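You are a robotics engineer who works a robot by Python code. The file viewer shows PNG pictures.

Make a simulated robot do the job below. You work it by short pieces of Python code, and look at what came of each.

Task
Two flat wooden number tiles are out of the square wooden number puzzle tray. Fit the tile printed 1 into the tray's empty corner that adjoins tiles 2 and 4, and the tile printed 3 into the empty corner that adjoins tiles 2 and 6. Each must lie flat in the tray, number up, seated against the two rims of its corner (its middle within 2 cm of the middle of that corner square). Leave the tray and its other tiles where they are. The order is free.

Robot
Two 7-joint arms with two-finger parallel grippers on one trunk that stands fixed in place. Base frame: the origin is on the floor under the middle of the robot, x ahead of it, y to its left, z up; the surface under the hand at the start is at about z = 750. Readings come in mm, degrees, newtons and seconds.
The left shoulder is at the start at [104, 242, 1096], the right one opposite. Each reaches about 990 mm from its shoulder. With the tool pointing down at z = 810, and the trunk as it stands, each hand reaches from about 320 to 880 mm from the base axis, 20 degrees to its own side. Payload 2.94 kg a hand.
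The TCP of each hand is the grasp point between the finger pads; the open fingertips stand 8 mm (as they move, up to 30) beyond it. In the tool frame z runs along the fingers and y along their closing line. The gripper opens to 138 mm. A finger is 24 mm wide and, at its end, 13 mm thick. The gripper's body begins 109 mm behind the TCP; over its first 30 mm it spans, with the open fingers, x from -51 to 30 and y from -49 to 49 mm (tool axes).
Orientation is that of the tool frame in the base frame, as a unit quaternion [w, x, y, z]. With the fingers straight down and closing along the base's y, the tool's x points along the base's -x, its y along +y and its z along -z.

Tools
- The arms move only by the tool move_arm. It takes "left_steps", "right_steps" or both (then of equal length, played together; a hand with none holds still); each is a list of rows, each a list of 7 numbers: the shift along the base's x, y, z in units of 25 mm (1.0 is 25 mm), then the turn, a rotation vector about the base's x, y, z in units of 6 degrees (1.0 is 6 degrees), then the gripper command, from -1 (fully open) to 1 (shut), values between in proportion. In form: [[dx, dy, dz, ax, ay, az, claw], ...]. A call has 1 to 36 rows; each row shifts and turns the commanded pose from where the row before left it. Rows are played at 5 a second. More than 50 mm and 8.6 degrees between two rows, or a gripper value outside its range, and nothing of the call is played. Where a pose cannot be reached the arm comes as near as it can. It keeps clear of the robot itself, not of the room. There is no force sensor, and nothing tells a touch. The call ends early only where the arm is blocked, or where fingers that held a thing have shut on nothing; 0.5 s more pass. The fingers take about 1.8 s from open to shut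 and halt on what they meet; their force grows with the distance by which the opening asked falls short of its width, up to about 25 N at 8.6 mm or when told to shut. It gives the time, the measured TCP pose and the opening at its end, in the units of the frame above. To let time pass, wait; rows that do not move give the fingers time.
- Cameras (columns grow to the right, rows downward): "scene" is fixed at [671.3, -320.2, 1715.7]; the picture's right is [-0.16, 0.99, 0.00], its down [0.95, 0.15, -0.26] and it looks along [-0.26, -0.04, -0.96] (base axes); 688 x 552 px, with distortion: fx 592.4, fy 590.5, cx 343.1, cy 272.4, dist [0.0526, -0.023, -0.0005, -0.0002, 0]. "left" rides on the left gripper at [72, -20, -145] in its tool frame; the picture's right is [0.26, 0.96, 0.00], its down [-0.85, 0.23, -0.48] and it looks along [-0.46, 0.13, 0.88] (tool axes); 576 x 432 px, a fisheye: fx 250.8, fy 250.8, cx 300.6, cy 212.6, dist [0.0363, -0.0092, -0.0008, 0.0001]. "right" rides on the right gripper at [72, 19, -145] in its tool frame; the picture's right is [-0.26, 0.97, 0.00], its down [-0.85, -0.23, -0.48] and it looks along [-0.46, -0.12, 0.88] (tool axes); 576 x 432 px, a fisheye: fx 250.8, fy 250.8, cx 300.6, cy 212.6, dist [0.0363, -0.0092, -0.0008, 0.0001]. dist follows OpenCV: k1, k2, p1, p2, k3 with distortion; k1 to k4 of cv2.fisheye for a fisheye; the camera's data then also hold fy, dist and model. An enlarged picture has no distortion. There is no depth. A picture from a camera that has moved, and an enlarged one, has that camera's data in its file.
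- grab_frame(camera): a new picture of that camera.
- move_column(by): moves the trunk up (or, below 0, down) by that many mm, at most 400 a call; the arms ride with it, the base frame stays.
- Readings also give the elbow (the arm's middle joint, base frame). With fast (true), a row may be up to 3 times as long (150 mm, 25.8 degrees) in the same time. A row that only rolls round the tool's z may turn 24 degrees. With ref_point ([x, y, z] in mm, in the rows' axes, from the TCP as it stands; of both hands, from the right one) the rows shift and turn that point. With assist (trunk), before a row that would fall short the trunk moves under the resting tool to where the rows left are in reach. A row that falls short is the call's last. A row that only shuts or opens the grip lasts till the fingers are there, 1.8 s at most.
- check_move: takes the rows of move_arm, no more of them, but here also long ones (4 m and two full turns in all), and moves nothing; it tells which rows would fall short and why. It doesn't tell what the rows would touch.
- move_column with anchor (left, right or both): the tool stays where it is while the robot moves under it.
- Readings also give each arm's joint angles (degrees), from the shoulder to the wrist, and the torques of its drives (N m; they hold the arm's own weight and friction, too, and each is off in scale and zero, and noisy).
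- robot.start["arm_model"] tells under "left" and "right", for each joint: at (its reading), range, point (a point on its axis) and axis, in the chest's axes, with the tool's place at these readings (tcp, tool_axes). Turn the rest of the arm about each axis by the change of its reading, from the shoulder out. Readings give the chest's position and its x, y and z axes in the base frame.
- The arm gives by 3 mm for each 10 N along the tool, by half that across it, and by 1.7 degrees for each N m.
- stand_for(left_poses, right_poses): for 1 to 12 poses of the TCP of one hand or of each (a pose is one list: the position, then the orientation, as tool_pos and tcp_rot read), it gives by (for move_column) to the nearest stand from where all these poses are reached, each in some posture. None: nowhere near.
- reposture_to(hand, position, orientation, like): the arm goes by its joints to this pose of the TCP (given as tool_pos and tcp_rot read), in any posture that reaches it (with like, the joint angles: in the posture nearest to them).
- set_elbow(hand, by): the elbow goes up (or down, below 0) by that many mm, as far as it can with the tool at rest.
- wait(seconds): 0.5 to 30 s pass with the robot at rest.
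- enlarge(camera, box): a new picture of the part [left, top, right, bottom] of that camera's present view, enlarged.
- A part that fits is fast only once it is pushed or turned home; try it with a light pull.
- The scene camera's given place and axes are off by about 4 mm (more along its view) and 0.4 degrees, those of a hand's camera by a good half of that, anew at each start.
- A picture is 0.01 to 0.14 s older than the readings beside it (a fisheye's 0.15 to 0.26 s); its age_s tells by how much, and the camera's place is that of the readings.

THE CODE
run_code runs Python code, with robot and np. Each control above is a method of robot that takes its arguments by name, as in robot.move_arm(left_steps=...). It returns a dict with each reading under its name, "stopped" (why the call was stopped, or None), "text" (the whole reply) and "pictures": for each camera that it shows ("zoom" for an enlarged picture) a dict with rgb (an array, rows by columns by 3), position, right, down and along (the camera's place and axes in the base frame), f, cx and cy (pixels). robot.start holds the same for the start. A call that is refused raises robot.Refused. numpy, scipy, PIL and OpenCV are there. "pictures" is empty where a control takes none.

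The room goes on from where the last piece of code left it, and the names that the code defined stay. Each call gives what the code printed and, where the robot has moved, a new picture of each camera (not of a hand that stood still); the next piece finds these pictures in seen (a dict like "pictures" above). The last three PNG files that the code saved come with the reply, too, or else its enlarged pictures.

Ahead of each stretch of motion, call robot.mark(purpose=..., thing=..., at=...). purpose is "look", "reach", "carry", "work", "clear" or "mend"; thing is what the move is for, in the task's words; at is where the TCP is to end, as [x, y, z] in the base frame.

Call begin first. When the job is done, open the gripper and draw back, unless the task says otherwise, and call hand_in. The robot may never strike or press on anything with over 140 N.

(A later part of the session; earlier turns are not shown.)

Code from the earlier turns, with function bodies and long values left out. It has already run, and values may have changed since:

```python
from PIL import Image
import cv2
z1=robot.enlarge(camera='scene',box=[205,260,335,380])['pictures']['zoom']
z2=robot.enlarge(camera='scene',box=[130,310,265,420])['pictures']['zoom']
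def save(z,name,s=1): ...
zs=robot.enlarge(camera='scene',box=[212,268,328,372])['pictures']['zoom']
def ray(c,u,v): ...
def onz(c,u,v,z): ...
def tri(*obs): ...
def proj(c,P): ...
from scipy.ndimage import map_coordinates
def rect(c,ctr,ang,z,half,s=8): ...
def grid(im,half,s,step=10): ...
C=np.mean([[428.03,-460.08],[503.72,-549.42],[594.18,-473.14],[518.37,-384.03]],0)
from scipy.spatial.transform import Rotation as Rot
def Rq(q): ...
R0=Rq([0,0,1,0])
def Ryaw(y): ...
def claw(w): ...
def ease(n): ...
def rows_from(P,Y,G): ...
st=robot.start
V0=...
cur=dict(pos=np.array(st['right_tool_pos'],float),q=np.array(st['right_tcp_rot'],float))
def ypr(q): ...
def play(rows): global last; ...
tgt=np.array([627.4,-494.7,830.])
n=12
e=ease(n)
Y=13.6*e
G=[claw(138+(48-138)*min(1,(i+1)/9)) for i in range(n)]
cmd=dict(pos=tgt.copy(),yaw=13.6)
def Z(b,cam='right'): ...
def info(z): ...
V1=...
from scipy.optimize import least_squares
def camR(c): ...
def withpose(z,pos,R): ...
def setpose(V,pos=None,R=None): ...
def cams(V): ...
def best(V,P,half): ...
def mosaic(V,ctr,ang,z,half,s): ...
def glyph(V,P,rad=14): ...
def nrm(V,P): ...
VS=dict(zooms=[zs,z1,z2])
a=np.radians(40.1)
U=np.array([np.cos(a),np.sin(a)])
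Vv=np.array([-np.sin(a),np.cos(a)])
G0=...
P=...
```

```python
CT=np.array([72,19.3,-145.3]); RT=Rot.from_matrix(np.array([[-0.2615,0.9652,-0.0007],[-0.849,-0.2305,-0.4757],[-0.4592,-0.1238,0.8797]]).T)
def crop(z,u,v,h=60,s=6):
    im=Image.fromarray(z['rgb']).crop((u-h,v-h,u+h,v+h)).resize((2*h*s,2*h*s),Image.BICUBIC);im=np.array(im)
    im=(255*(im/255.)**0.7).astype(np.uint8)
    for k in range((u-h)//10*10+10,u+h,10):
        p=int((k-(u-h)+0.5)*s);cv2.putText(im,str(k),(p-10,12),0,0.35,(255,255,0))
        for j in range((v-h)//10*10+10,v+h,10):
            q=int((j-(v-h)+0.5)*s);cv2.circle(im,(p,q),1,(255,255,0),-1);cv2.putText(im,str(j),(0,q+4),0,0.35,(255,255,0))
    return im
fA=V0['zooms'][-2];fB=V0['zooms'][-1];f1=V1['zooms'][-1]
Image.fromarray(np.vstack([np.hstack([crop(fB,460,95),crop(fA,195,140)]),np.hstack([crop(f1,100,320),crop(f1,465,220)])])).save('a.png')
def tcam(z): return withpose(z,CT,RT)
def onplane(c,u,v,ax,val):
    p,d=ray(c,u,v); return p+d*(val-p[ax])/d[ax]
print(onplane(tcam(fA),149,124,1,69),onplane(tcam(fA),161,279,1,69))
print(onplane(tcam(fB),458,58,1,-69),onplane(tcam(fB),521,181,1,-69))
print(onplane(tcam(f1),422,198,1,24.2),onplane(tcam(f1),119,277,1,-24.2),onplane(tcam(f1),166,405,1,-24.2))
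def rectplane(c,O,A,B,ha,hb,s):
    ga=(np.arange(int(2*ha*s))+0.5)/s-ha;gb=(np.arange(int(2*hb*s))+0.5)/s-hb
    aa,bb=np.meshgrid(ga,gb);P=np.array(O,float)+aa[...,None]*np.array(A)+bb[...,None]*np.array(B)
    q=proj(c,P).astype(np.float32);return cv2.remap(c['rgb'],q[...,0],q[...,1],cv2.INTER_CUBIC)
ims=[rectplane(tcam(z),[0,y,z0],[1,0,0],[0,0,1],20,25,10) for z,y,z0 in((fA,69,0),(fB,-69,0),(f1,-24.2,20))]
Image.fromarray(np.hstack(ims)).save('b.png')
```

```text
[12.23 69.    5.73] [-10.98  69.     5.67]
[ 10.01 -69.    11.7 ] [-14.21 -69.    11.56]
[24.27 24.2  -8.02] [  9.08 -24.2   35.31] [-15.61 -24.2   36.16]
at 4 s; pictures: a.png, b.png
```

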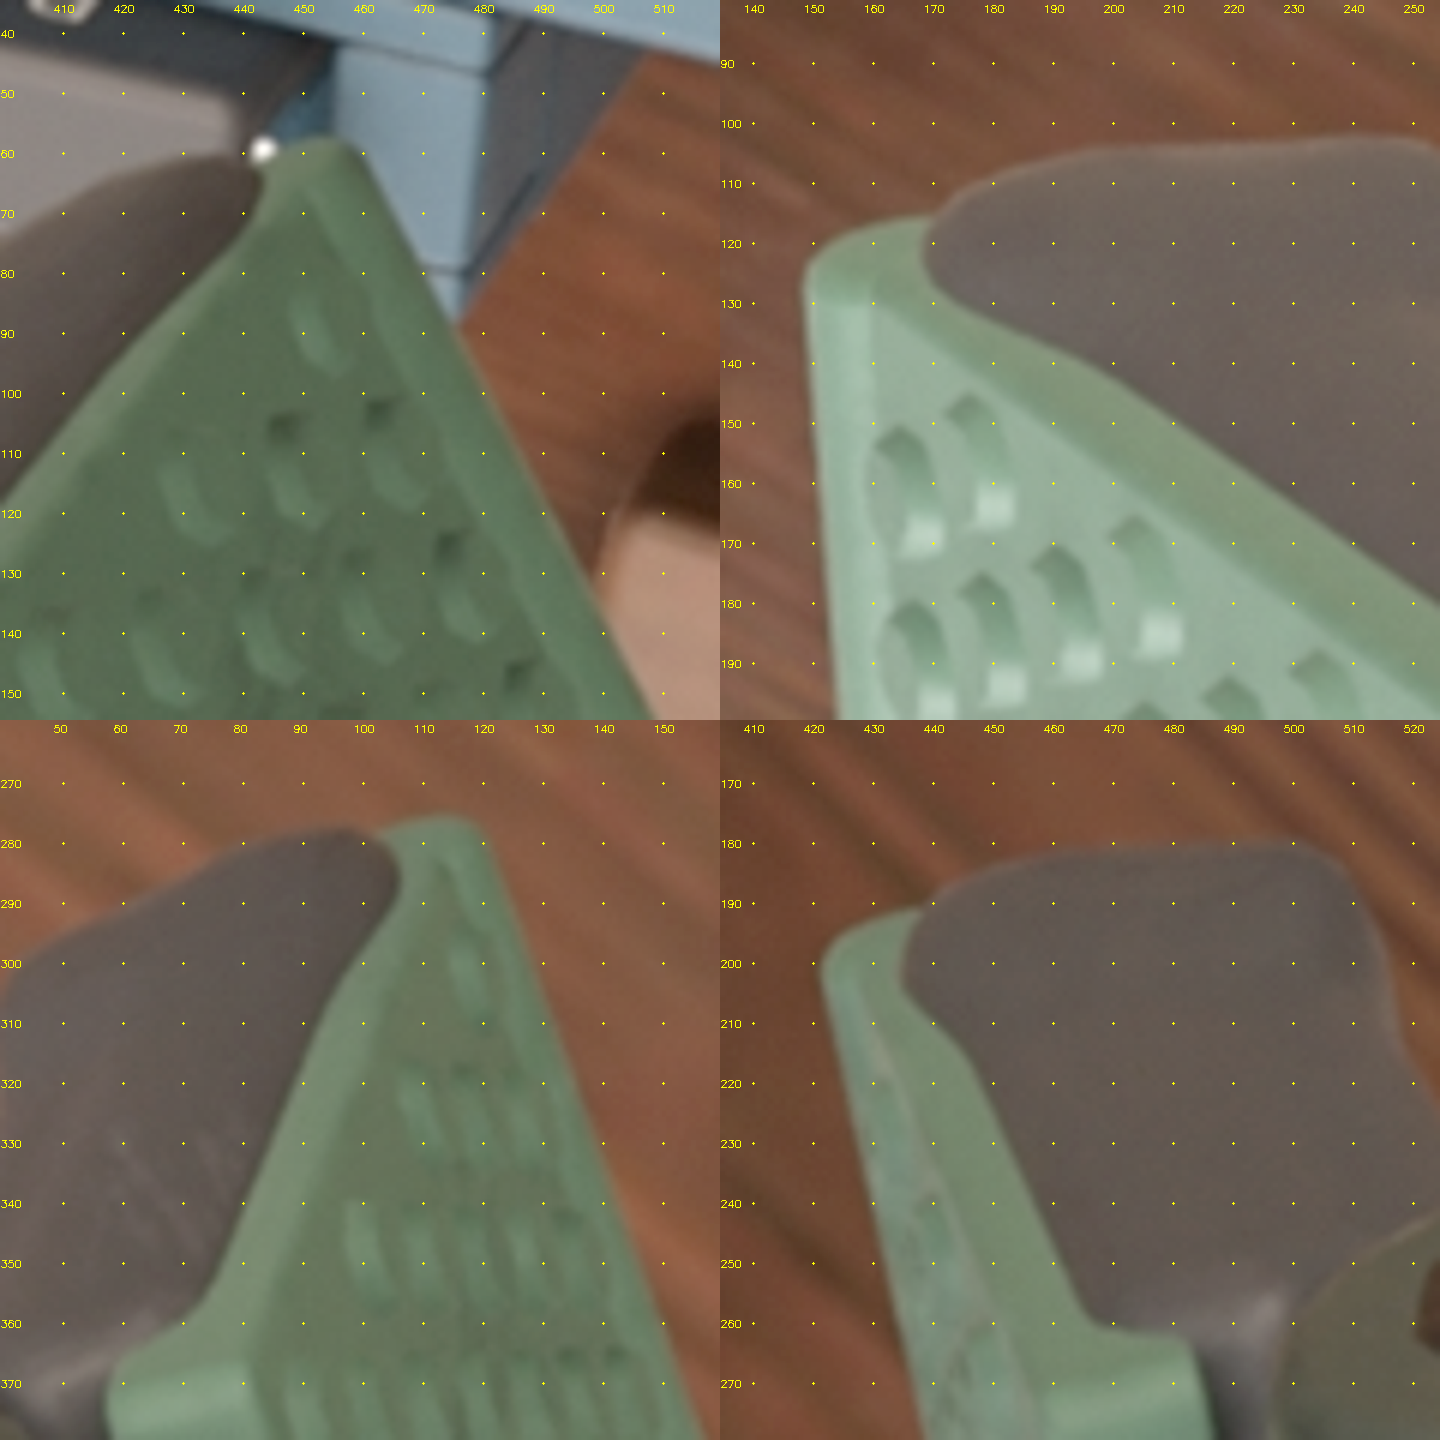

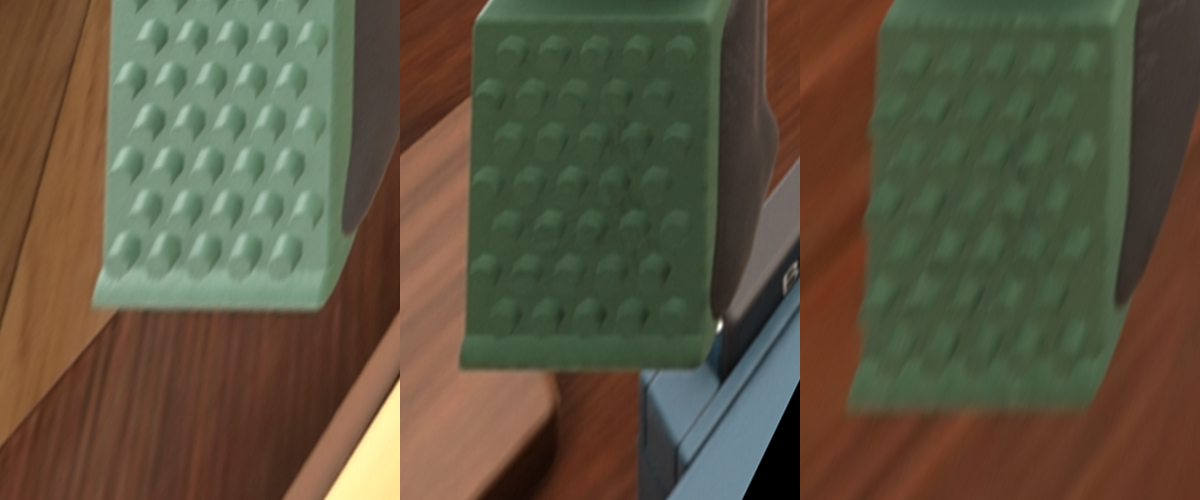

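```python
def observe(V,G,keys=None):
    V['obs']={}
    for k,P in G.items():
        if keys is not None and k not in keys: continue
        o=glyph(V,P)
        if o is not None: V['obs'][k]=nrm(V,o[0]);V.setdefault('area',{})[k]=round(o[1])
for V in (V0,V1,VS): setpose(V);observe(V,G0)
keys=list(G0)
def BA(views):
    def unpack(x):
        G={k:np.array([x[2*i],x[2*i+1],x[17] if k in '13' else x[16]]) for i,k in enumerate(keys)}
        return G,x[18:24],x[24:].reshape(-1,6)
    def res(x):
        G,he,D=unpack(x);r=[he[:3]/1.5,he[3:]/np.radians(0.18)]
        for V,d in zip(views,D):
            z=V['zooms'][0];R=camR(z)*Rot.from_rotvec(d[3:]);p=z['position']+camR(z).apply(d[:3])
            if V is VS: r+= [d[:3]/[3,3,6],d[3:]/np.radians(0.35)]
            else: r+=[(d[:3]-he[:3])/0.9,(d[3:]-he[3:])/np.radians(0.1)]
            for k,o in V['obs'].items():
                q=R.inv().apply(G[k]-p);r.append((q-o*np.linalg.norm(q))/0.03)
        return np.concatenate(r)
    x0=np.r_[np.concatenate([G0[k][:2] for k in keys]),762.5,757.5,np.zeros(6+6*len(views))]
    s=least_squares(res,x0,x_scale='jac');G,he,D=unpack(s.x)
    cov=np.linalg.inv(s.jac.T@s.jac)
    print('cost',2*s.cost,'z',s.x[16:18],np.sqrt(np.diag(cov))[16:18],'he',he[:3],np.degrees(he[3:]))
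    for V,d in zip(views,D):
        z=V['zooms'][0];setpose(V,z['position']+camR(z).apply(d[:3]),camR(z)*Rot.from_rotvec(d[3:]));print(d[:3],np.degrees(d[3:]))
    return G
GW=BA([V0,V1,VS]);print(GW)
TIP=np.array([-0.9,1.3,30.8])
def tool(V):
    R=V['cR']*RT.inv();return V['cp']+R.apply(TIP-CT),(R*R0.inv()).as_euler('zxy',degrees=True),R
print(tool(V0)[:2],tool(V1)[:2])
Image.fromarray(np.hstack([grid(mosaic(V,GW['1'],13.6,GW['1'][2],24,14),24,14) for V in (V0,V1,VS)])).save('a.png')
CW=C+GW['5'][:2]-np.array([511,-467.1])
Image.fromarray(grid(mosaic(V1,CW,40.1,GW['5'][2],62,11),62,11)).save('b.png')
```

```text
cost 14.937989303565288 z [764.29 759.2 ] [2.23 2.25] he [-0.99 -0.08 -0.28] [ 0.07 -0.09 -0.12]
[-0.6  -1.05 -0.41] [ 0.08 -0.22 -0.17]
[-1.73  0.86 -0.26] [ 0.07  0.02 -0.12]
[1.71 0.1  3.68] [ 0.16 -0.16  0.02]
{'2': array([ 528.83, -493.26,  764.29]), '4': array([ 532.17, -447.27,  764.29]), '5': array([ 508.17, -468.67,  764.29]), '6': array([ 483.  , -489.35,  764.29]), '7': array([ 513.75, -423.87,  764.29]), '8': array([ 486.69, -443.13,  764.29]), '1': array([ 624.31, -496.85,  759.2 ]), '3': array([ 587.79, -644.26,  759.2 ])}
(array([ 467.8, -552.3,  982.7]), array([ 0.11, -0.21,  0.1 ])) (array([ 628.  , -493.72,  801.41]), array([13.71, -0.42, -0.04]))
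at 4 s; pictures: b.png
```

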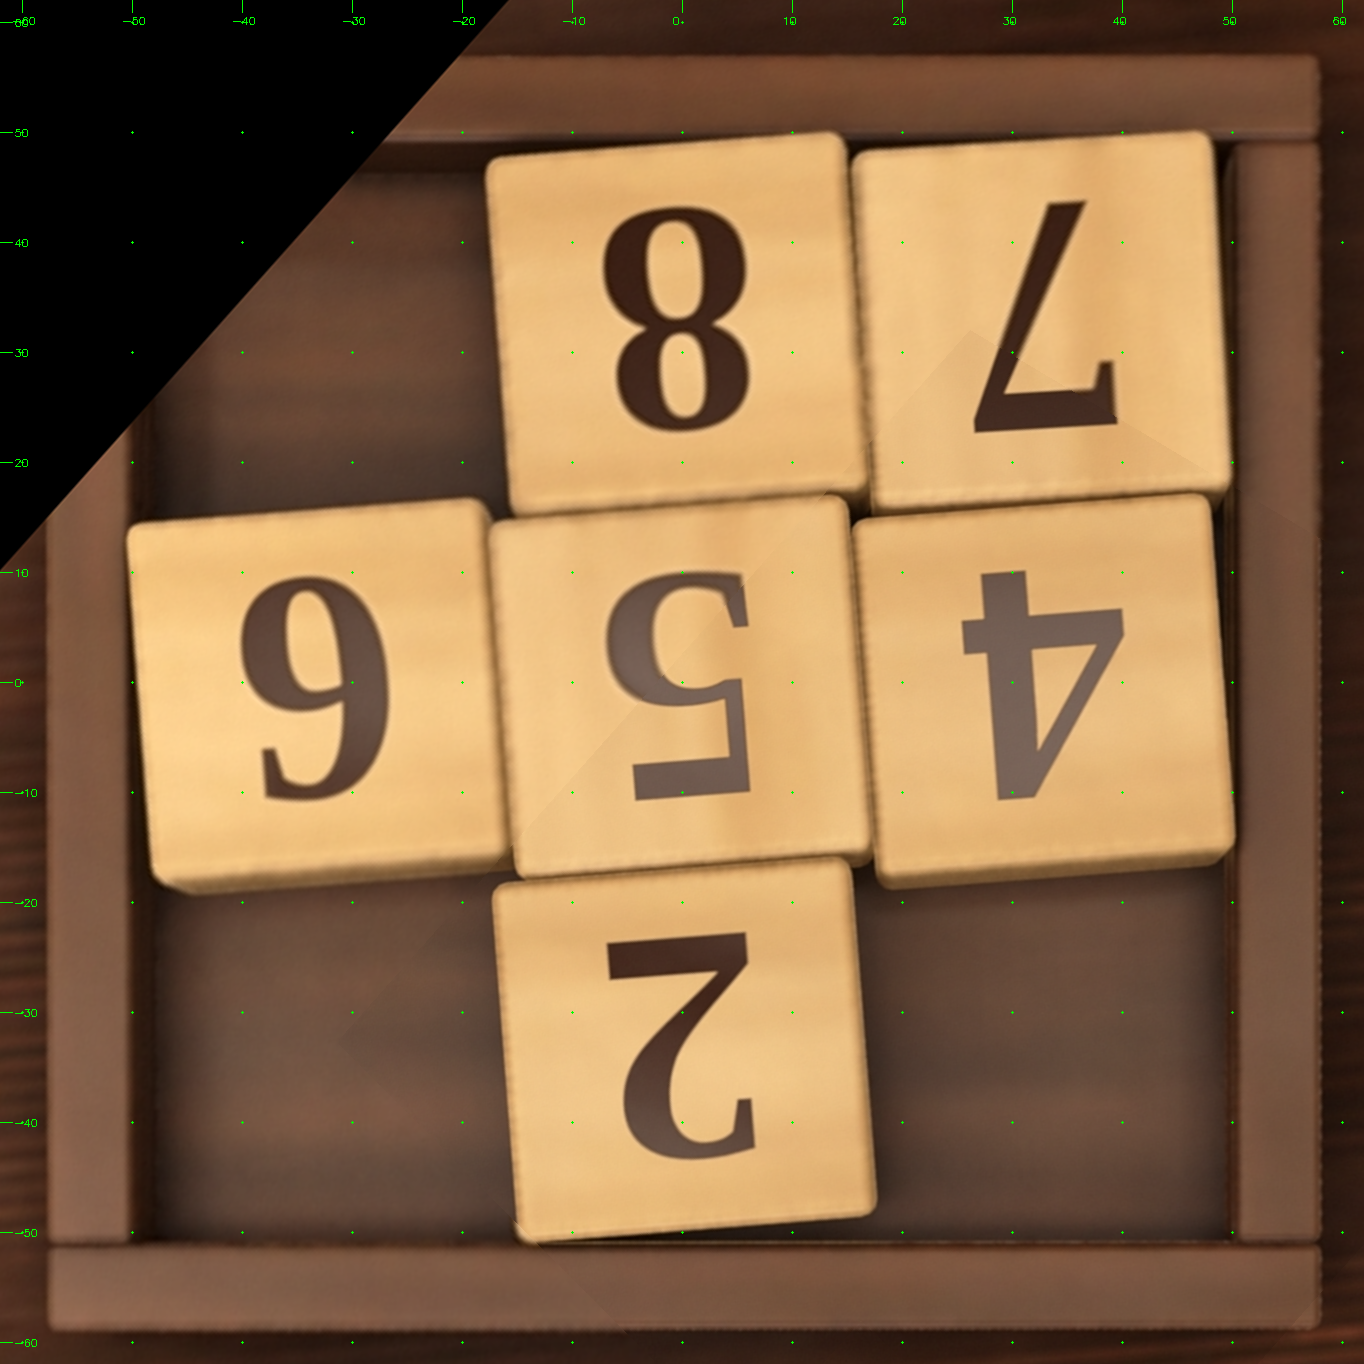

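```python
from scipy.ndimage import gaussian_filter1d
def uv(ang): a=np.radians(ang);return np.array([np.cos(a),np.sin(a),0]),np.array([-np.sin(a),np.cos(a),0])
def profile(V,M,n,t,hl=2,hw=2.5,ch=1):
    c=best(V,M,max(hl,hw)*1.1)
    if c is None: return None,None
    g=np.arange(-hw,hw,0.04);h=np.linspace(-hl,hl,25)
    q=proj(c,M+g[:,None,None]*n+h[None,:,None]*t)
    return g,map_coordinates(c['rgb'][...,ch].astype(float),[q[...,1],q[...,0]],order=1).mean(1)
def edge(V,M,n,t,sign,hl=2,hw=2.5,ch=1):
    g,p=profile(V,M,n,t,hl,hw,ch)
    if g is None: return np.nan
    d=gaussian_filter1d(p,3,order=1)*sign;return g[np.argmax(d)]
def tile_edges(V,P,ang,h=16.4,hw=2.0):
    out=[]
    for k in range(4):
        n,t=uv(ang+90*k);ts=np.array([-12,-8,-4,0,4,8,12.])
        e=np.array([edge(V,P+n*h+t*x,n,t,-1,hw=hw) for x in ts])+h
        if np.isnan(e).any(): out.append(None);continue
        a,b=np.polyfit(ts,e,1);d=V['cp']-(P+n*h)
        out.append((k,round(b,2),round(ang-np.degrees(a),2),'slope',round(d@n/d[2],2),'rms',round(np.std(e-a*ts-b),2)))
    for o in out: print('   ',*(o or ['-']))
for k,ang in (('1',13.6),('3',-8.5)):
    for V in (V0,V1,VS): print(k);tile_edges(V,GW[k],ang)
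C3=np.array([*CW,GW['5'][2]-2.0])
for k in range(4):
    n,t=uv(40.1+90*k)
    for V in (V0,V1,VS):
        d=V['cp']-(C3+n*50.5)
        print('rim',k,round(d@n/d[2],2),'inner',np.array([edge(V,C3+n*50.5+t*x,n,t,1,hl=4,hw=1.5)+50.5 for x in(-42,-30,30,42)]),'outer',np.array([edge(V,C3+n*58.5+t*x,n,t,-1,hl=4,hw=1.5)+58.5 for x in(-45,-20,20,45)]))
Image.fromarray(np.hstack([grid(mosaic(V,GW['1'],13.6,GW['1'][2],24,12),24,12) for V in (V0,V1,VS)])).save('a.png')
```

```text
1
    0 15.66 13.15 slope -0.62 rms 0.01
    1 17.11 13.13 slope 0.0 rms 0.01
    2 16.81 14.56 slope 0.54 rms 0.1
    3 15.79 13.11 slope -0.09 rms 0.01
1
    0 15.91 13.13 slope -0.39 rms 0.01
    1 17.23 12.97 slope 0.02 rms 0.01
    2 16.72 13.17 slope 0.24 rms 0.02
    3 15.71 13.09 slope -0.17 rms 0.01
1
    0 17.2 13.07 slope 0.07 rms 0.02
    1 17.07 12.99 slope 0.15 rms 0.04
    2 16.41 13.13 slope -0.11 rms 0.01
    3 15.63 13.13 slope -0.19 rms 0.04
3
    0 15.76 -8.7 slope -0.56 rms 0.01
    1 17.47 -8.62 slope 0.16 rms 0.04
    2 16.8 -8.56 slope 0.48 rms 0.07
    3 15.15 -8.66 slope -0.24 rms 0.01
3
    0 15.99 -8.81 slope -0.34 rms 0.01
    1 18.07 -8.7 slope 0.59 rms 0.02
    2 16.53 -8.75 slope 0.19 rms 0.02
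    3 14.67 -8.68 slope -0.74 rms 0.01
3
    0 16.59 -8.85 slope 0.02 rms 0.02
    1 17.78 -8.75 slope 0.33 rms 0.01
    2 16.45 -8.73 slope -0.05 rms 0.01
    3 15.02 -8.62 slope -0.37 rms 0.01
rim 0 -0.45 inner [50.36 50.32 50.72 50.32] outer [57.88 57.88 57.8  57.72]
rim 0 -0.15 inner [51.04 51.   50.92 50.88] outer [58.52 58.48 58.36 58.36]
rim 0 0.18 inner [51.68 51.68 51.6  51.6 ] outer [58.56 58.48 58.44 58.4 ]
rim 1 -0.07 inner [51.52 51.48 50.12 50.08] outer [58.76 58.72 58.6  58.56]
rim 1 -0.45 inner [51.76 50.84   nan   nan] outer [57.96 57.92   nan   nan]
rim 1 -0.04 inner [51.2  50.48 51.   50.96] outer [58.76 58.72 58.56 58.48]
rim 2 0.2 inner [51.84 51.84 51.84 51.8 ] outer [59.16 59.08 59.04 59.  ]
rim 2 -0.32 inner [  nan   nan 51.08 51.08] outer [  nan   nan 58.4  58.36]
rim 2 -0.29 inner [51.28 51.24 51.16 51.16] outer [58.64 58.6  58.48 58.48]
rim 3 -0.18 inner [51.36 51.36 51.32 51.32] outer [58.72 58.68 58.56 58.56]
rim 3 -0.02 inner [51.52 51.56 51.68 51.64] outer [59.08 59.04 58.96 58.96]
rim 3 -0.06 inner [51.44 51.4  51.4  51.36] outer [58.96 58.92 58.84 58.84]
at 4 s; pictures: a.png
```

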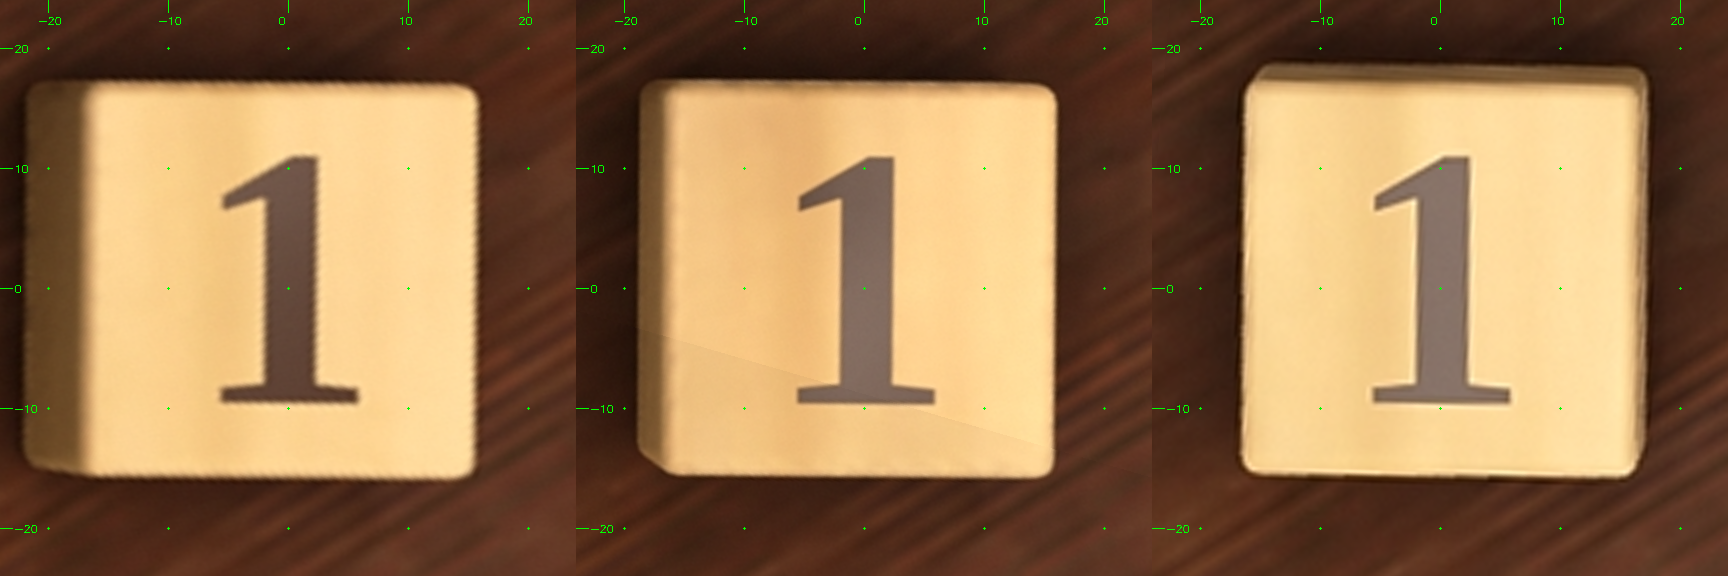

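```python
def rel(d,rot=(0,0,0),g=None,n=4):
    e=np.diff(ease(n))
    return [[*map(float,np.array(d)*k/25),*map(float,np.array(rot)*k/6),float(g)] for k in e]
def locate(V,keys=None,G=None):
    G=G or GW
    z=V['zooms'][0];p0=z['position']+camR(z).apply([-1.0,0,-0.3]);Rr=camR(z)*Rot.from_rotvec(np.radians([0.07,-0.09,-0.12]))
    setpose(V,p0,Rr)
    for it in range(2):
        observe(V,G,keys)
        def res(x):
            R=Rr*Rot.from_rotvec(x[3:]);r=[x[:3]/1.5,x[3:]/np.radians(0.15)]
            for k,o in V['obs'].items():
                q=R.inv().apply(G[k]-p0-x[:3]);r.append((q-o*np.linalg.norm(q))/0.035)
            return np.concatenate(r)
        s=least_squares(res,np.zeros(6),x_scale='jac');setpose(V,p0+s.x[:3],Rr*Rot.from_rotvec(s.x[3:]))
    print('fit',s.x[:3],np.degrees(s.x[3:]),{k:round(float(np.linalg.norm(e))*0.035,2) for k,e in zip(V['obs'],s.fun[6:].reshape(-1,3))},V['area'])
    print('tip',*tool(V)[:2])
def view(boxes): return dict(pos=cur['pos'].copy(),q=cur['q'].copy(),zooms=[Z(b) for b in boxes])
n0,n1=uv(13.1);T1=GW['1']-0.2*n0+0.63*n1
d=T1+[0,0,-4.0]-tool(V1)[0];print(d)
robot.mark(purpose='reach',thing='tile 1',at=(cmd['pos']+d).round(1).tolist())
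r=play(rel(d,(0.35,0.08,-0.6),claw(42),6));cmd['pos']+=d
```

```text
[ -4.02  -2.56 -46.21]
t 5.3 stopped None pos [ 624.3 -497.4  785. ] yaw,tilt [13.09  0.1   0.13] q [-0.001, -0.114, 0.994, 0.001] w 42.5
 joints [47.2, 71.7, -30.7, 94.5, 78.9, -96.5, 14.2] torq [19.04, 14.74, 12.9, 0.86, -0.77, -0.03, -0.11]
at 5 s; pictures: scene, right
```

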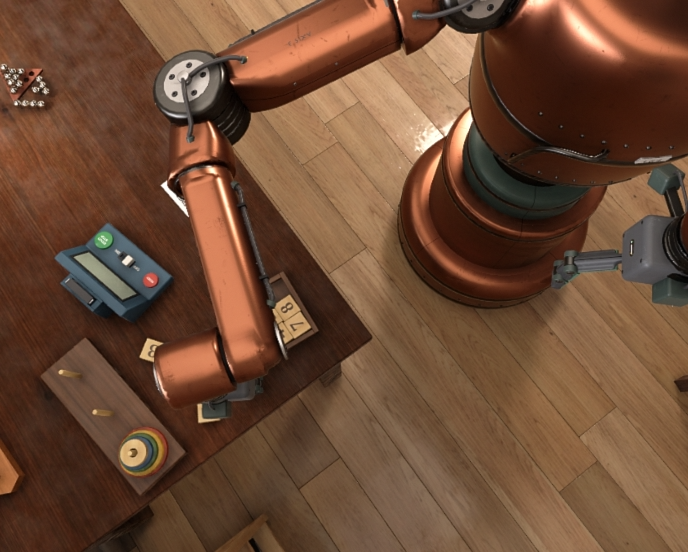

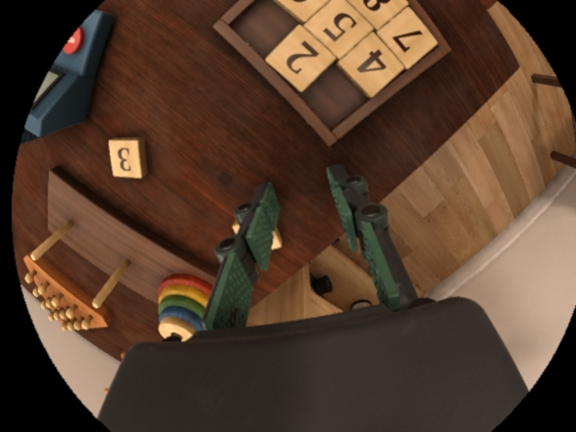

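```python
V2=view([[80,110,176,206],[255,10,351,106],[325,15,421,111],[290,0,450,90],[245,130,360,245],[210,185,306,281]])
zs2=Z([150,365,265,457],'scene')
locate(V2,keys='24573')
```

```text
fit [0.63 1.53 2.37] [0.02 0.05 0.03] {'2': 0.0, '4': 0.02, '5': 0.01, '7': 0.0, '3': 0.0} {'2': 116, '4': 135, '5': 115, '7': 93, '3': 115}
tip [ 624.35 -495.42  757.4 ] [13.2   0.01  0.26]
at 5 s; pictures: 031_zoom.png, 032_zoom.png, 033_zoom.png
```

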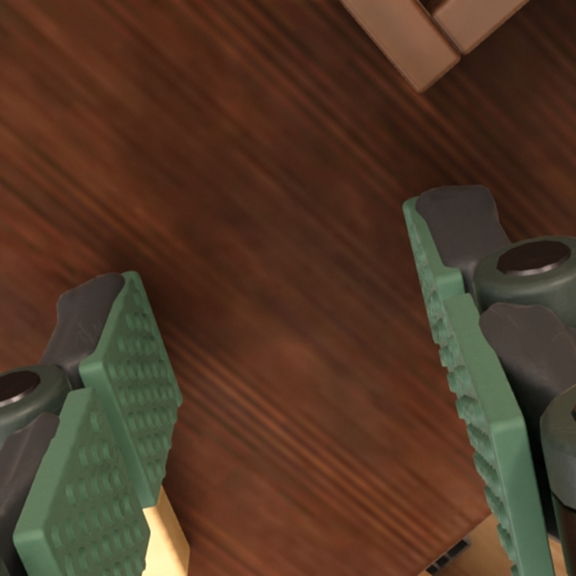

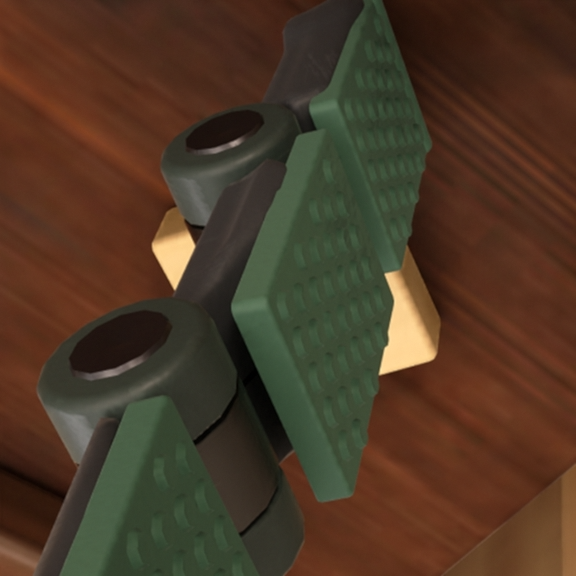

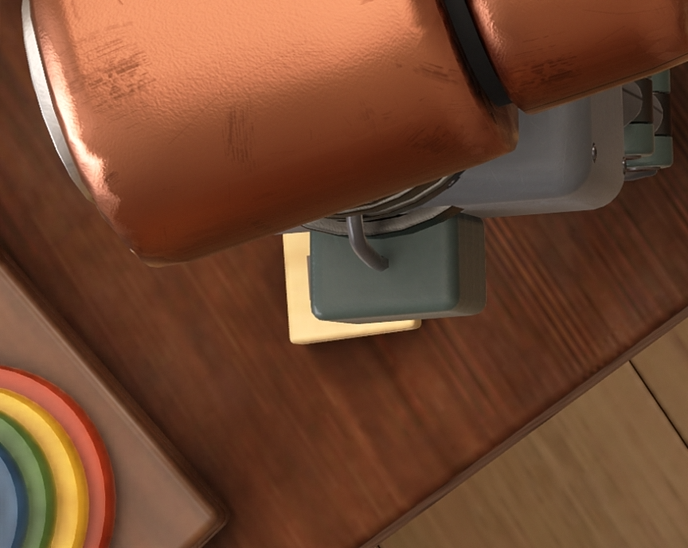

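```python
c=cams(V2)[-1];zt=GW['1'][2]-0.5
a=onz(c,149,244,zt);b=onz(c,438,359,zt);print(a,b,(a+b)/2,np.linalg.norm(a-b),np.degrees(np.arctan2(*(b-a)[1::-1]))-45)
c=withpose(zs2,VS['cp'],VS['cR']);a2=onz(c,290,345,zt);b2=onz(c,417,329,zt);a3=onz(c,283,240,zt);print(a2,b2,a3,np.degrees(np.arctan2(*(b2-a2)[1::-1]))-90,np.degrees(np.arctan2(*(a2-a3)[1::-1])))
print('moved',(a+b)/2-T1)
print('hanoi base corner',onz(c,228,515,765),'rings edge',onz(c,112,470,775))
c=cams(VS)[0]
f2=V2['zooms'][-2]
for z in (30,30.5,31): print(z,onplane(tcam(f2),402,205,2,z),onplane(tcam(f2),136,271,2,z),onplane(tcam(f2),183,399,2,z))
```

```text
[ 654.9  -555.38  758.7 ] [ 676.72 -514.98  758.7 ] [ 665.81 -535.18  758.7 ] 45.91906382457101 16.630903525370236
[ 686.82 -545.96  758.7 ] [ 677.64 -513.93  758.7 ] [ 660.83 -553.69  758.7 ] 15.981644468732881 16.557619083076812
moved [ 41.84 -38.9   -0.5 ]
hanoi base corner [ 730.62 -550.91  765.  ] rings edge [ 723.86 -580.19  775.  ]
30 [10.77 22.39 30.  ] [ 11.18 -20.03  30.  ] [-12.3  -19.67  30.  ]
30.5 [10.6 22.4 30.5] [ 11.01 -20.15  30.5 ] [-12.54 -19.78  30.5 ]
31 [10.42 22.41 31.  ] [ 10.84 -20.26  31.  ] [-12.79 -19.89  31.  ]
at 5 s; pictures: none, as the robot has not moved
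```

```python
def settle(s=0.5):
    r=robot.wait(seconds=s);cur['pos']=np.array(r['right_tool_pos'],float);cur['q']=np.array(r['right_tcp_rot'],float)
    print('t',r['t'],'pos',cur['pos'],'yaw,tilt',ypr(cur['q']),'w',r['right_grip_width'],'chest',r.get('chest position'),'cmd',cmd['pos'])
print(V2['zooms'][0]['position'],V2['zooms'][0]['age_s'])
settle()
V3=view([[80,110,176,206],[255,10,351,106],[325,15,421,111],[290,0,450,90],[245,130,360,245],[210,185,306,281]])
print(V3['zooms'][0]['position'],V3['zooms'][0]['age_s'])
locate(V3,keys='24573')
save(V3['zooms'][-1],'a.png')
```

```text
[ 549.6 -495.1  931.2] 0.221
t 5.8 pos [ 624.2 -497.5  784.8] yaw,tilt [13.09  0.1   0.13] w 42.5 chest [58.9, -0.4, 1082.4] cmd [ 623.38 -497.26  783.79]
[ 549.4 -495.1  931. ] 0.197
fit [0.58 1.21 0.48] [ 0.02  0.05 -0.  ] {'2': 0.0, '4': 0.02, '5': 0.01, '7': 0.0, '3': 0.0} {'2': 116, '4': 135, '5': 115, '7': 93, '3': 115}
tip [ 624.1  -495.79  755.31] [13.22 -0.02  0.26]
at 6 s; pictures: scene, a.png
```

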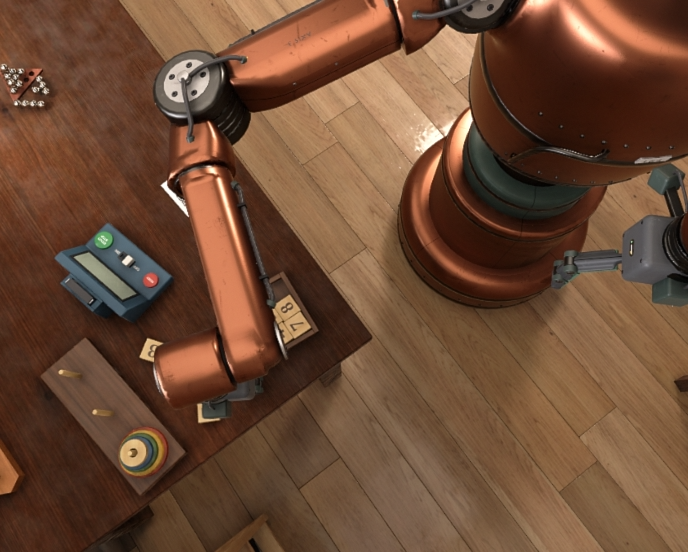

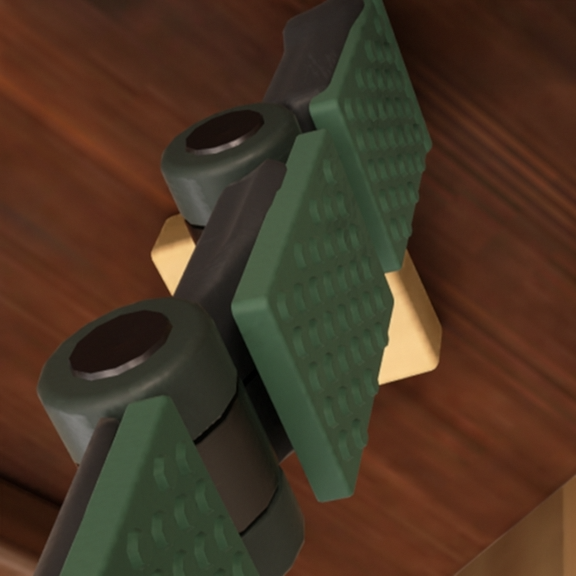

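```python
c=cams(V3)[-1]
a=onz(c,148,253,zt);b=onz(c,440,368,zt);T1=(a+b)/2;T1[2]=GW['1'][2];print(T1)
d=T1+[0,0,-4.0]-tool(V3)[0];print(d)
def ss(t): t=np.clip(t,0,1);return t*t*(3-2*t)
n=11;i=np.arange(n+1)
lat=ss((i-2)/6.0);zz=20*ss(i/3.5)-(20-d[2])*ss((i-6.8)/4.2)
P=np.c_[lat*d[0],lat*d[1],zz];Y=lat*(16.4-13.22);print(P)
robot.mark(purpose='mend',thing='tile 1',at=(cmd['pos']+d).round(1).tolist())
rows=rows_from(P,Y,[claw(42)]*n)
for k in range(n): rows[k][4]=float(-0.2*(lat[k+1]-lat[k])/6)
r=play(rows);cmd['pos']+=d
settle()
V4=view([[95,55,191,151],[290,0,386,80],[350,0,446,96],[245,130,360,245]])
n0,n1=uv(16.4);GW['1']=T1+0.2*n0-0.63*n1
locate(V4,keys='243')
```

```text
[ 665.79 -535.16  759.2 ]
[ 41.7  -39.37  -0.1 ]
[[  0.    -0.     0.  ]
 [  0.    -0.     3.97]
 [  0.    -0.    12.13]
 [  3.09  -2.92  18.89]
 [ 10.81 -10.21  20.  ]
 [ 20.85 -19.68  20.  ]
 [ 30.89 -29.16  20.  ]
 [ 38.61 -36.45  19.87]
 [ 41.7  -39.37  16.01]
 [ 41.7  -39.37   9.23]
 [ 41.7  -39.37   2.77]
 [ 41.7  -39.37  -0.1 ]]
t 8.4 stopped None pos [ 664.4 -535.4  785.3] yaw,tilt [16.21  0.37 -0.18] q [0.002, -0.141, 0.99, 0.003] w 42.5
 joints [53.7, 67.6, -33.4, 79.6, 76.3, -96.6, 1.3] torq [21.31, 14.64, 11.91, 1.53, -0.76, -0.06, -0.13]
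t 8.9 pos [ 664.5 -535.4  785.2] yaw,tilt [16.21  0.37 -0.18] w 42.5 chest [58.9, -0.4, 1082.4] cmd [ 665.07 -536.62  783.69]
fit [ 0.08 -0.04  0.81] [ 0.02  0.02 -0.08] {'2': 0.02, '4': 0.01, '3': 0.01} {'2': 115, '4': 133, '3': 113}
tip [ 665.25 -535.2   754.69] [16.31  0.11 -0.09]
at 9 s; pictures: scene, right, 045_zoom.png, 046_zoom.png, 047_zoom.png
```

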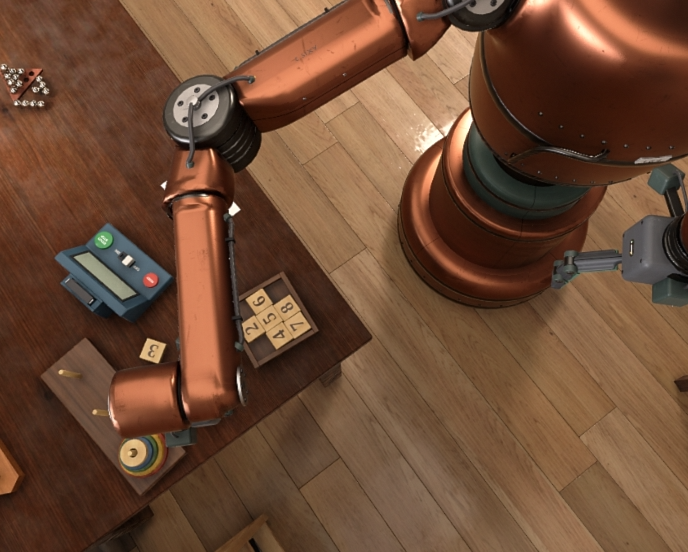

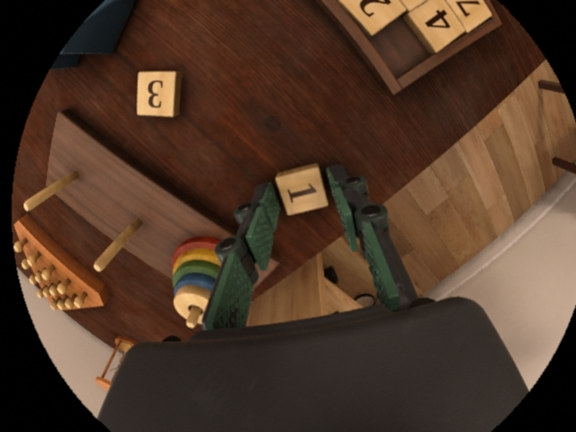

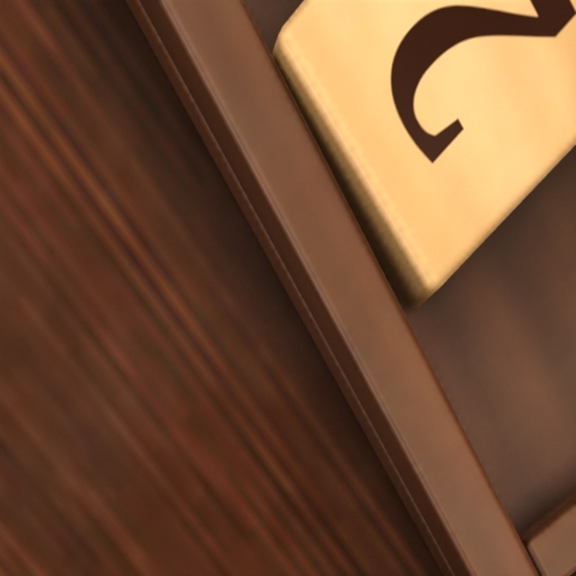

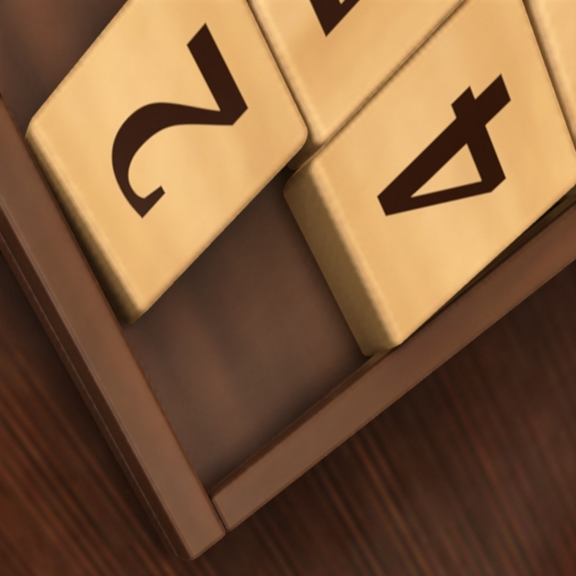

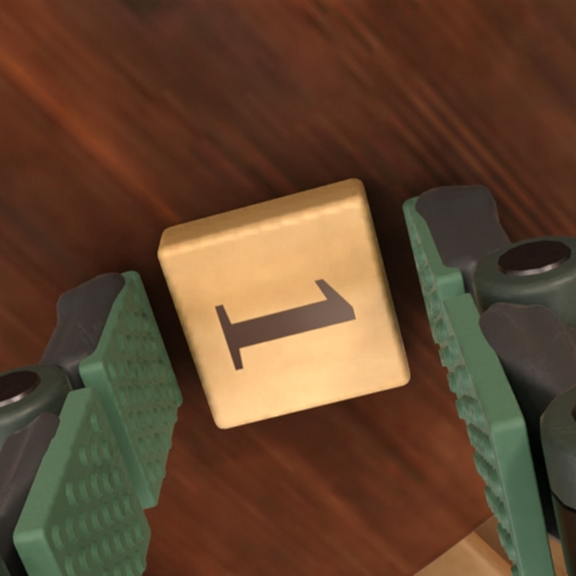

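```python
g,_=glyph(V4,GW['1']);print(g,GW['1']);GW['1']=g
tile_edges(V4,g,16.4)
robot.mark(purpose='reach',thing='tile 1',at=cmd['pos'].round(1).tolist())
r=play([[0,0,0,0,0,0,claw(27.5)]])
settle()
V5=view([[95,55,191,151],[350,0,446,96],[252,140,348,236]])
locate(V5,keys='243');g,_=glyph(V5,GW['1']);print(g);tile_edges(V5,g,16.4)
```

```text
[ 666.28 -535.9   759.2 ] [ 666.16 -535.71  759.2 ]
    0 15.77 16.56 slope -0.53 rms 0.01
    1 17.24 16.56 slope 0.01 rms 0.02
    2 16.9 16.52 slope 0.34 rms 0.01
    3 15.57 16.63 slope -0.21 rms 0.01
t 10.0 stopped None pos [ 664.3 -535.3  785.2] yaw,tilt [16.21  0.36 -0.06] q [0.001, -0.141, 0.99, 0.003] w 33.2
 joints [53.8, 67.5, -33.4, 79.5, 76.3, -96.7, 1.3] torq [22.33, 14.67, 11.72, 1.87, -0.68, -0.43, -0.09]
t 10.5 pos [ 664.1 -535.3  785. ] yaw,tilt [16.33  0.34  0.05] w 33.2 chest [58.9, -0.4, 1082.4] cmd [ 665.07 -536.62  783.69]
fit [0.26 0.02 1.17] [ 0.02  0.01 -0.08] {'2': 0.02, '4': 0.02, '3': 0.01} {'2': 115, '4': 133, '3': 113}
tip [ 665.74 -534.62  755.47] [16.32  0.15 -0.03]
[ 666.74 -535.07  759.2 ]
    0 15.82 16.52 slope -0.52 rms 0.01
    1 16.21 16.22 slope 0.01 rms 0.16
    2 16.97 16.56 slope 0.33 rms 0.01
    3 15.03 16.48 slope -0.2 rms 0.33
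at 11 s; pictures: scene, right, 051_zoom.png, 052_zoom.png, 053_zoom.png
```

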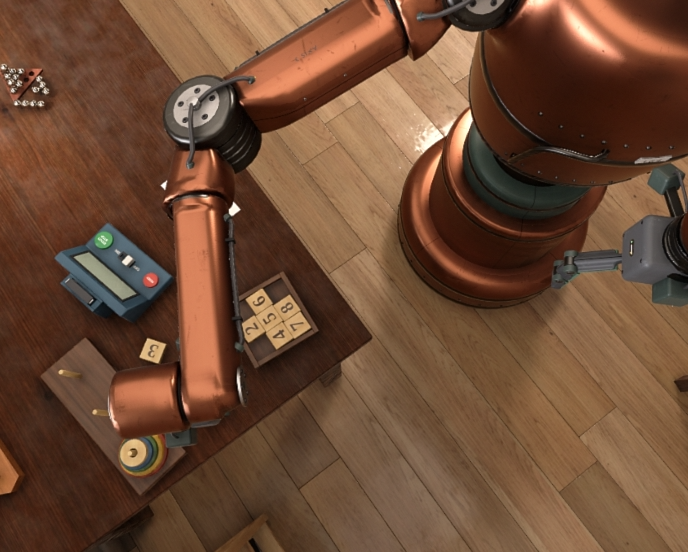

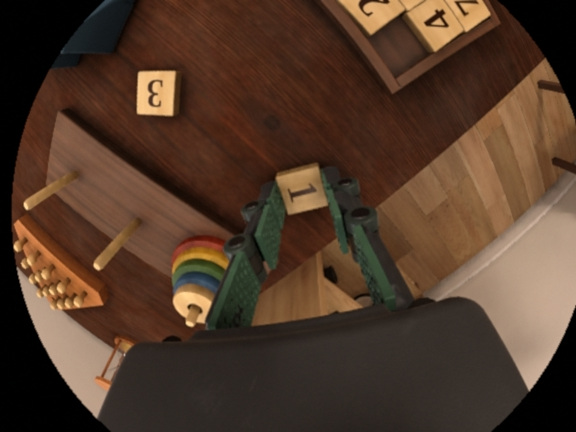

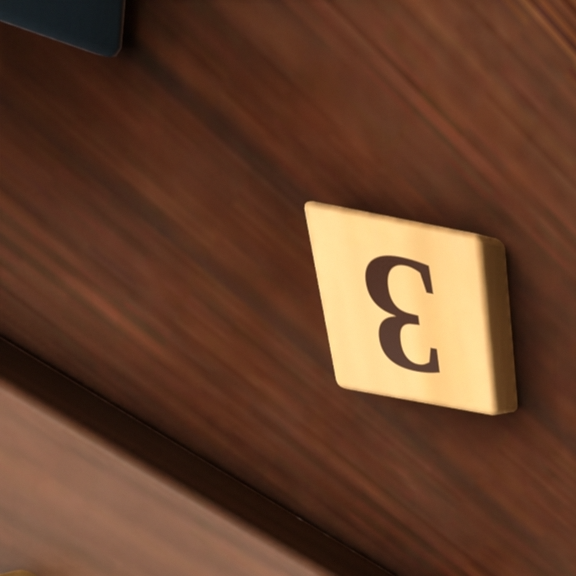

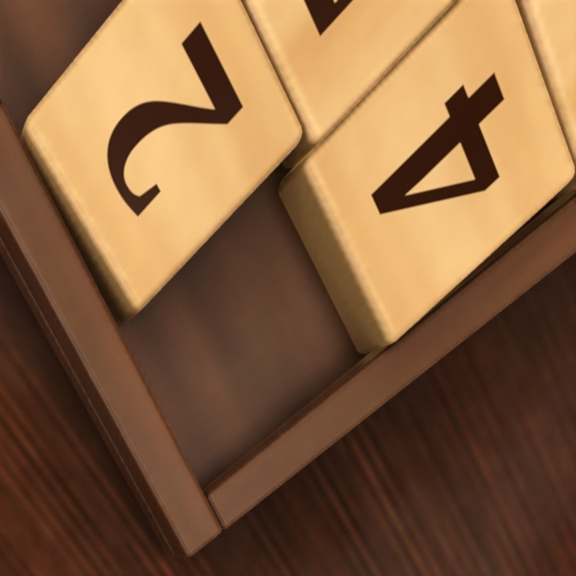

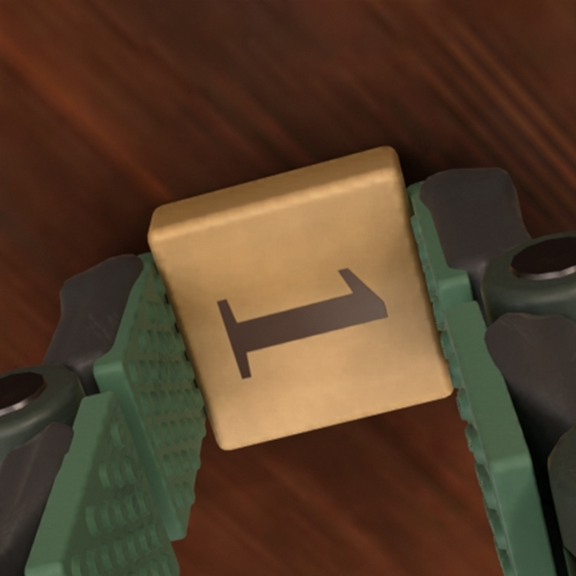

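```python
f5=V5['zooms'][-1];f4=V4['zooms'][-1]
print('now',onplane(tcam(f5),418,183,0,11),onplane(tcam(f5),146,253,0,11))
print('before',onplane(tcam(f4),412,198,0,11),onplane(tcam(f4),130,271,0,11))
Image.fromarray(np.vstack([np.hstack([crop(f4,120,300),crop(f4,430,220)]),np.hstack([crop(f5,140,280),crop(f5,440,200)])])).save('a.png')
def intool(V,P): return RT.apply(V['cR'].inv().apply(P-V['cp']))+CT
print('glyph in tool',intool(V4,GW['1']),intool(V5,g))
GH=intool(V5,g)
Ut,Vt=uv(40.2);CC=np.array([*CW,GW['5'][2]])
for k,(u,v) in {'2':(0,-1),'4':(1,0),'6':(-1,0)}.items():
    for V in (V0,V1,V3,VS): print(k);tile_edges(V,CC+33.2*(u*Ut+v*Vt),44.2,hw=1.5)
```

```text
now [11.   19.43 30.94] [ 11.   -16.58  31.04]
before [11.   24.13 31.31] [ 11.   -21.22  31.24]
glyph in tool [-1.7   0.35 26.29] [-1.73  0.59 27.06]
2
    0 15.92 44.65 slope -0.36 rms 0.01
    1 15.9 44.53 slope 0.12 rms 0.03
    2 16.71 44.49 slope 0.27 rms 0.01
    3 16.29 44.53 slope -0.21 rms 0.02
2
    0 16.59 44.49 slope 0.01 rms 0.01
    1 15.81 44.59 slope -0.15 rms 0.21
    2 16.27 44.4 slope -0.16 rms 0.04
    3 16.62 44.49 slope -0.01 rms 0.02
2
    0 16.47 44.49 slope -0.02 rms 0.01
    1 16.08 44.53 slope -0.19 rms 0.01
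    2 16.23 44.59 slope -0.18 rms 0.01
    3 16.61 44.55 slope -0.01 rms 0.02
2
    0 16.6 44.65 slope 0.22 rms 0.01
    1 15.89 44.59 slope 0.01 rms 0.03
    2 16.12 44.65 slope -0.25 rms 0.01
    3 16.53 44.53 slope -0.05 rms 0.02
4
    0 15.62 44.2 slope -0.45 rms 0.0
    1 15.91 43.83 slope 0.04 rms 0.05
    2 16.55 44.65 slope 0.36 rms 0.03
    3 16.29 44.3 slope -0.13 rms 0.02
4
    0 16.03 44.47 slope -0.16 rms 0.01
    1 16.0 44.45 slope -0.29 rms 0.01
    2 16.29 44.49 slope 0.01 rms 0.01
    3 16.55 44.34 slope 0.14 rms 0.02
4
    0 15.85 44.43 slope -0.23 rms 0.01
    1 15.93 44.38 slope -0.37 rms 0.01
    2 16.4 44.32 slope 0.03 rms 0.01
    3 16.64 44.49 slope 0.18 rms 0.01
4
    0 16.29 44.49 slope 0.18 rms 0.01
    1 16.15 43.14 slope -0.02 rms 0.03
    2 16.36 44.43 slope -0.21 rms 0.02
    3 16.49 44.38 slope -0.01 rms 0.01
6
    0 15.69 44.59 slope -0.28 rms 0.01
    1 16.47 44.47 slope 0.03 rms 0.03
    2 16.88 44.38 slope 0.2 rms 0.01
    3 16.65 44.32 slope -0.12 rms 0.02
6
    0 15.91 44.49 slope 0.15 rms 0.01
    1 15.67 44.49 slope -0.31 rms 0.01
    2 16.27 44.43 slope -0.3 rms 0.01
    3 16.88 44.61 slope 0.16 rms 0.03
6
    0 16.16 44.92 slope 0.17 rms 0.04
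    -
    -
    -
6
    0 16.12 44.02 slope 0.25 rms 0.12
    1 16.13 44.43 slope -0.03 rms 0.01
    2 16.27 44.43 slope -0.28 rms 0.01
    3 16.81 44.49 slope -0.01 rms 0.01
at 11 s; pictures: a.png
```

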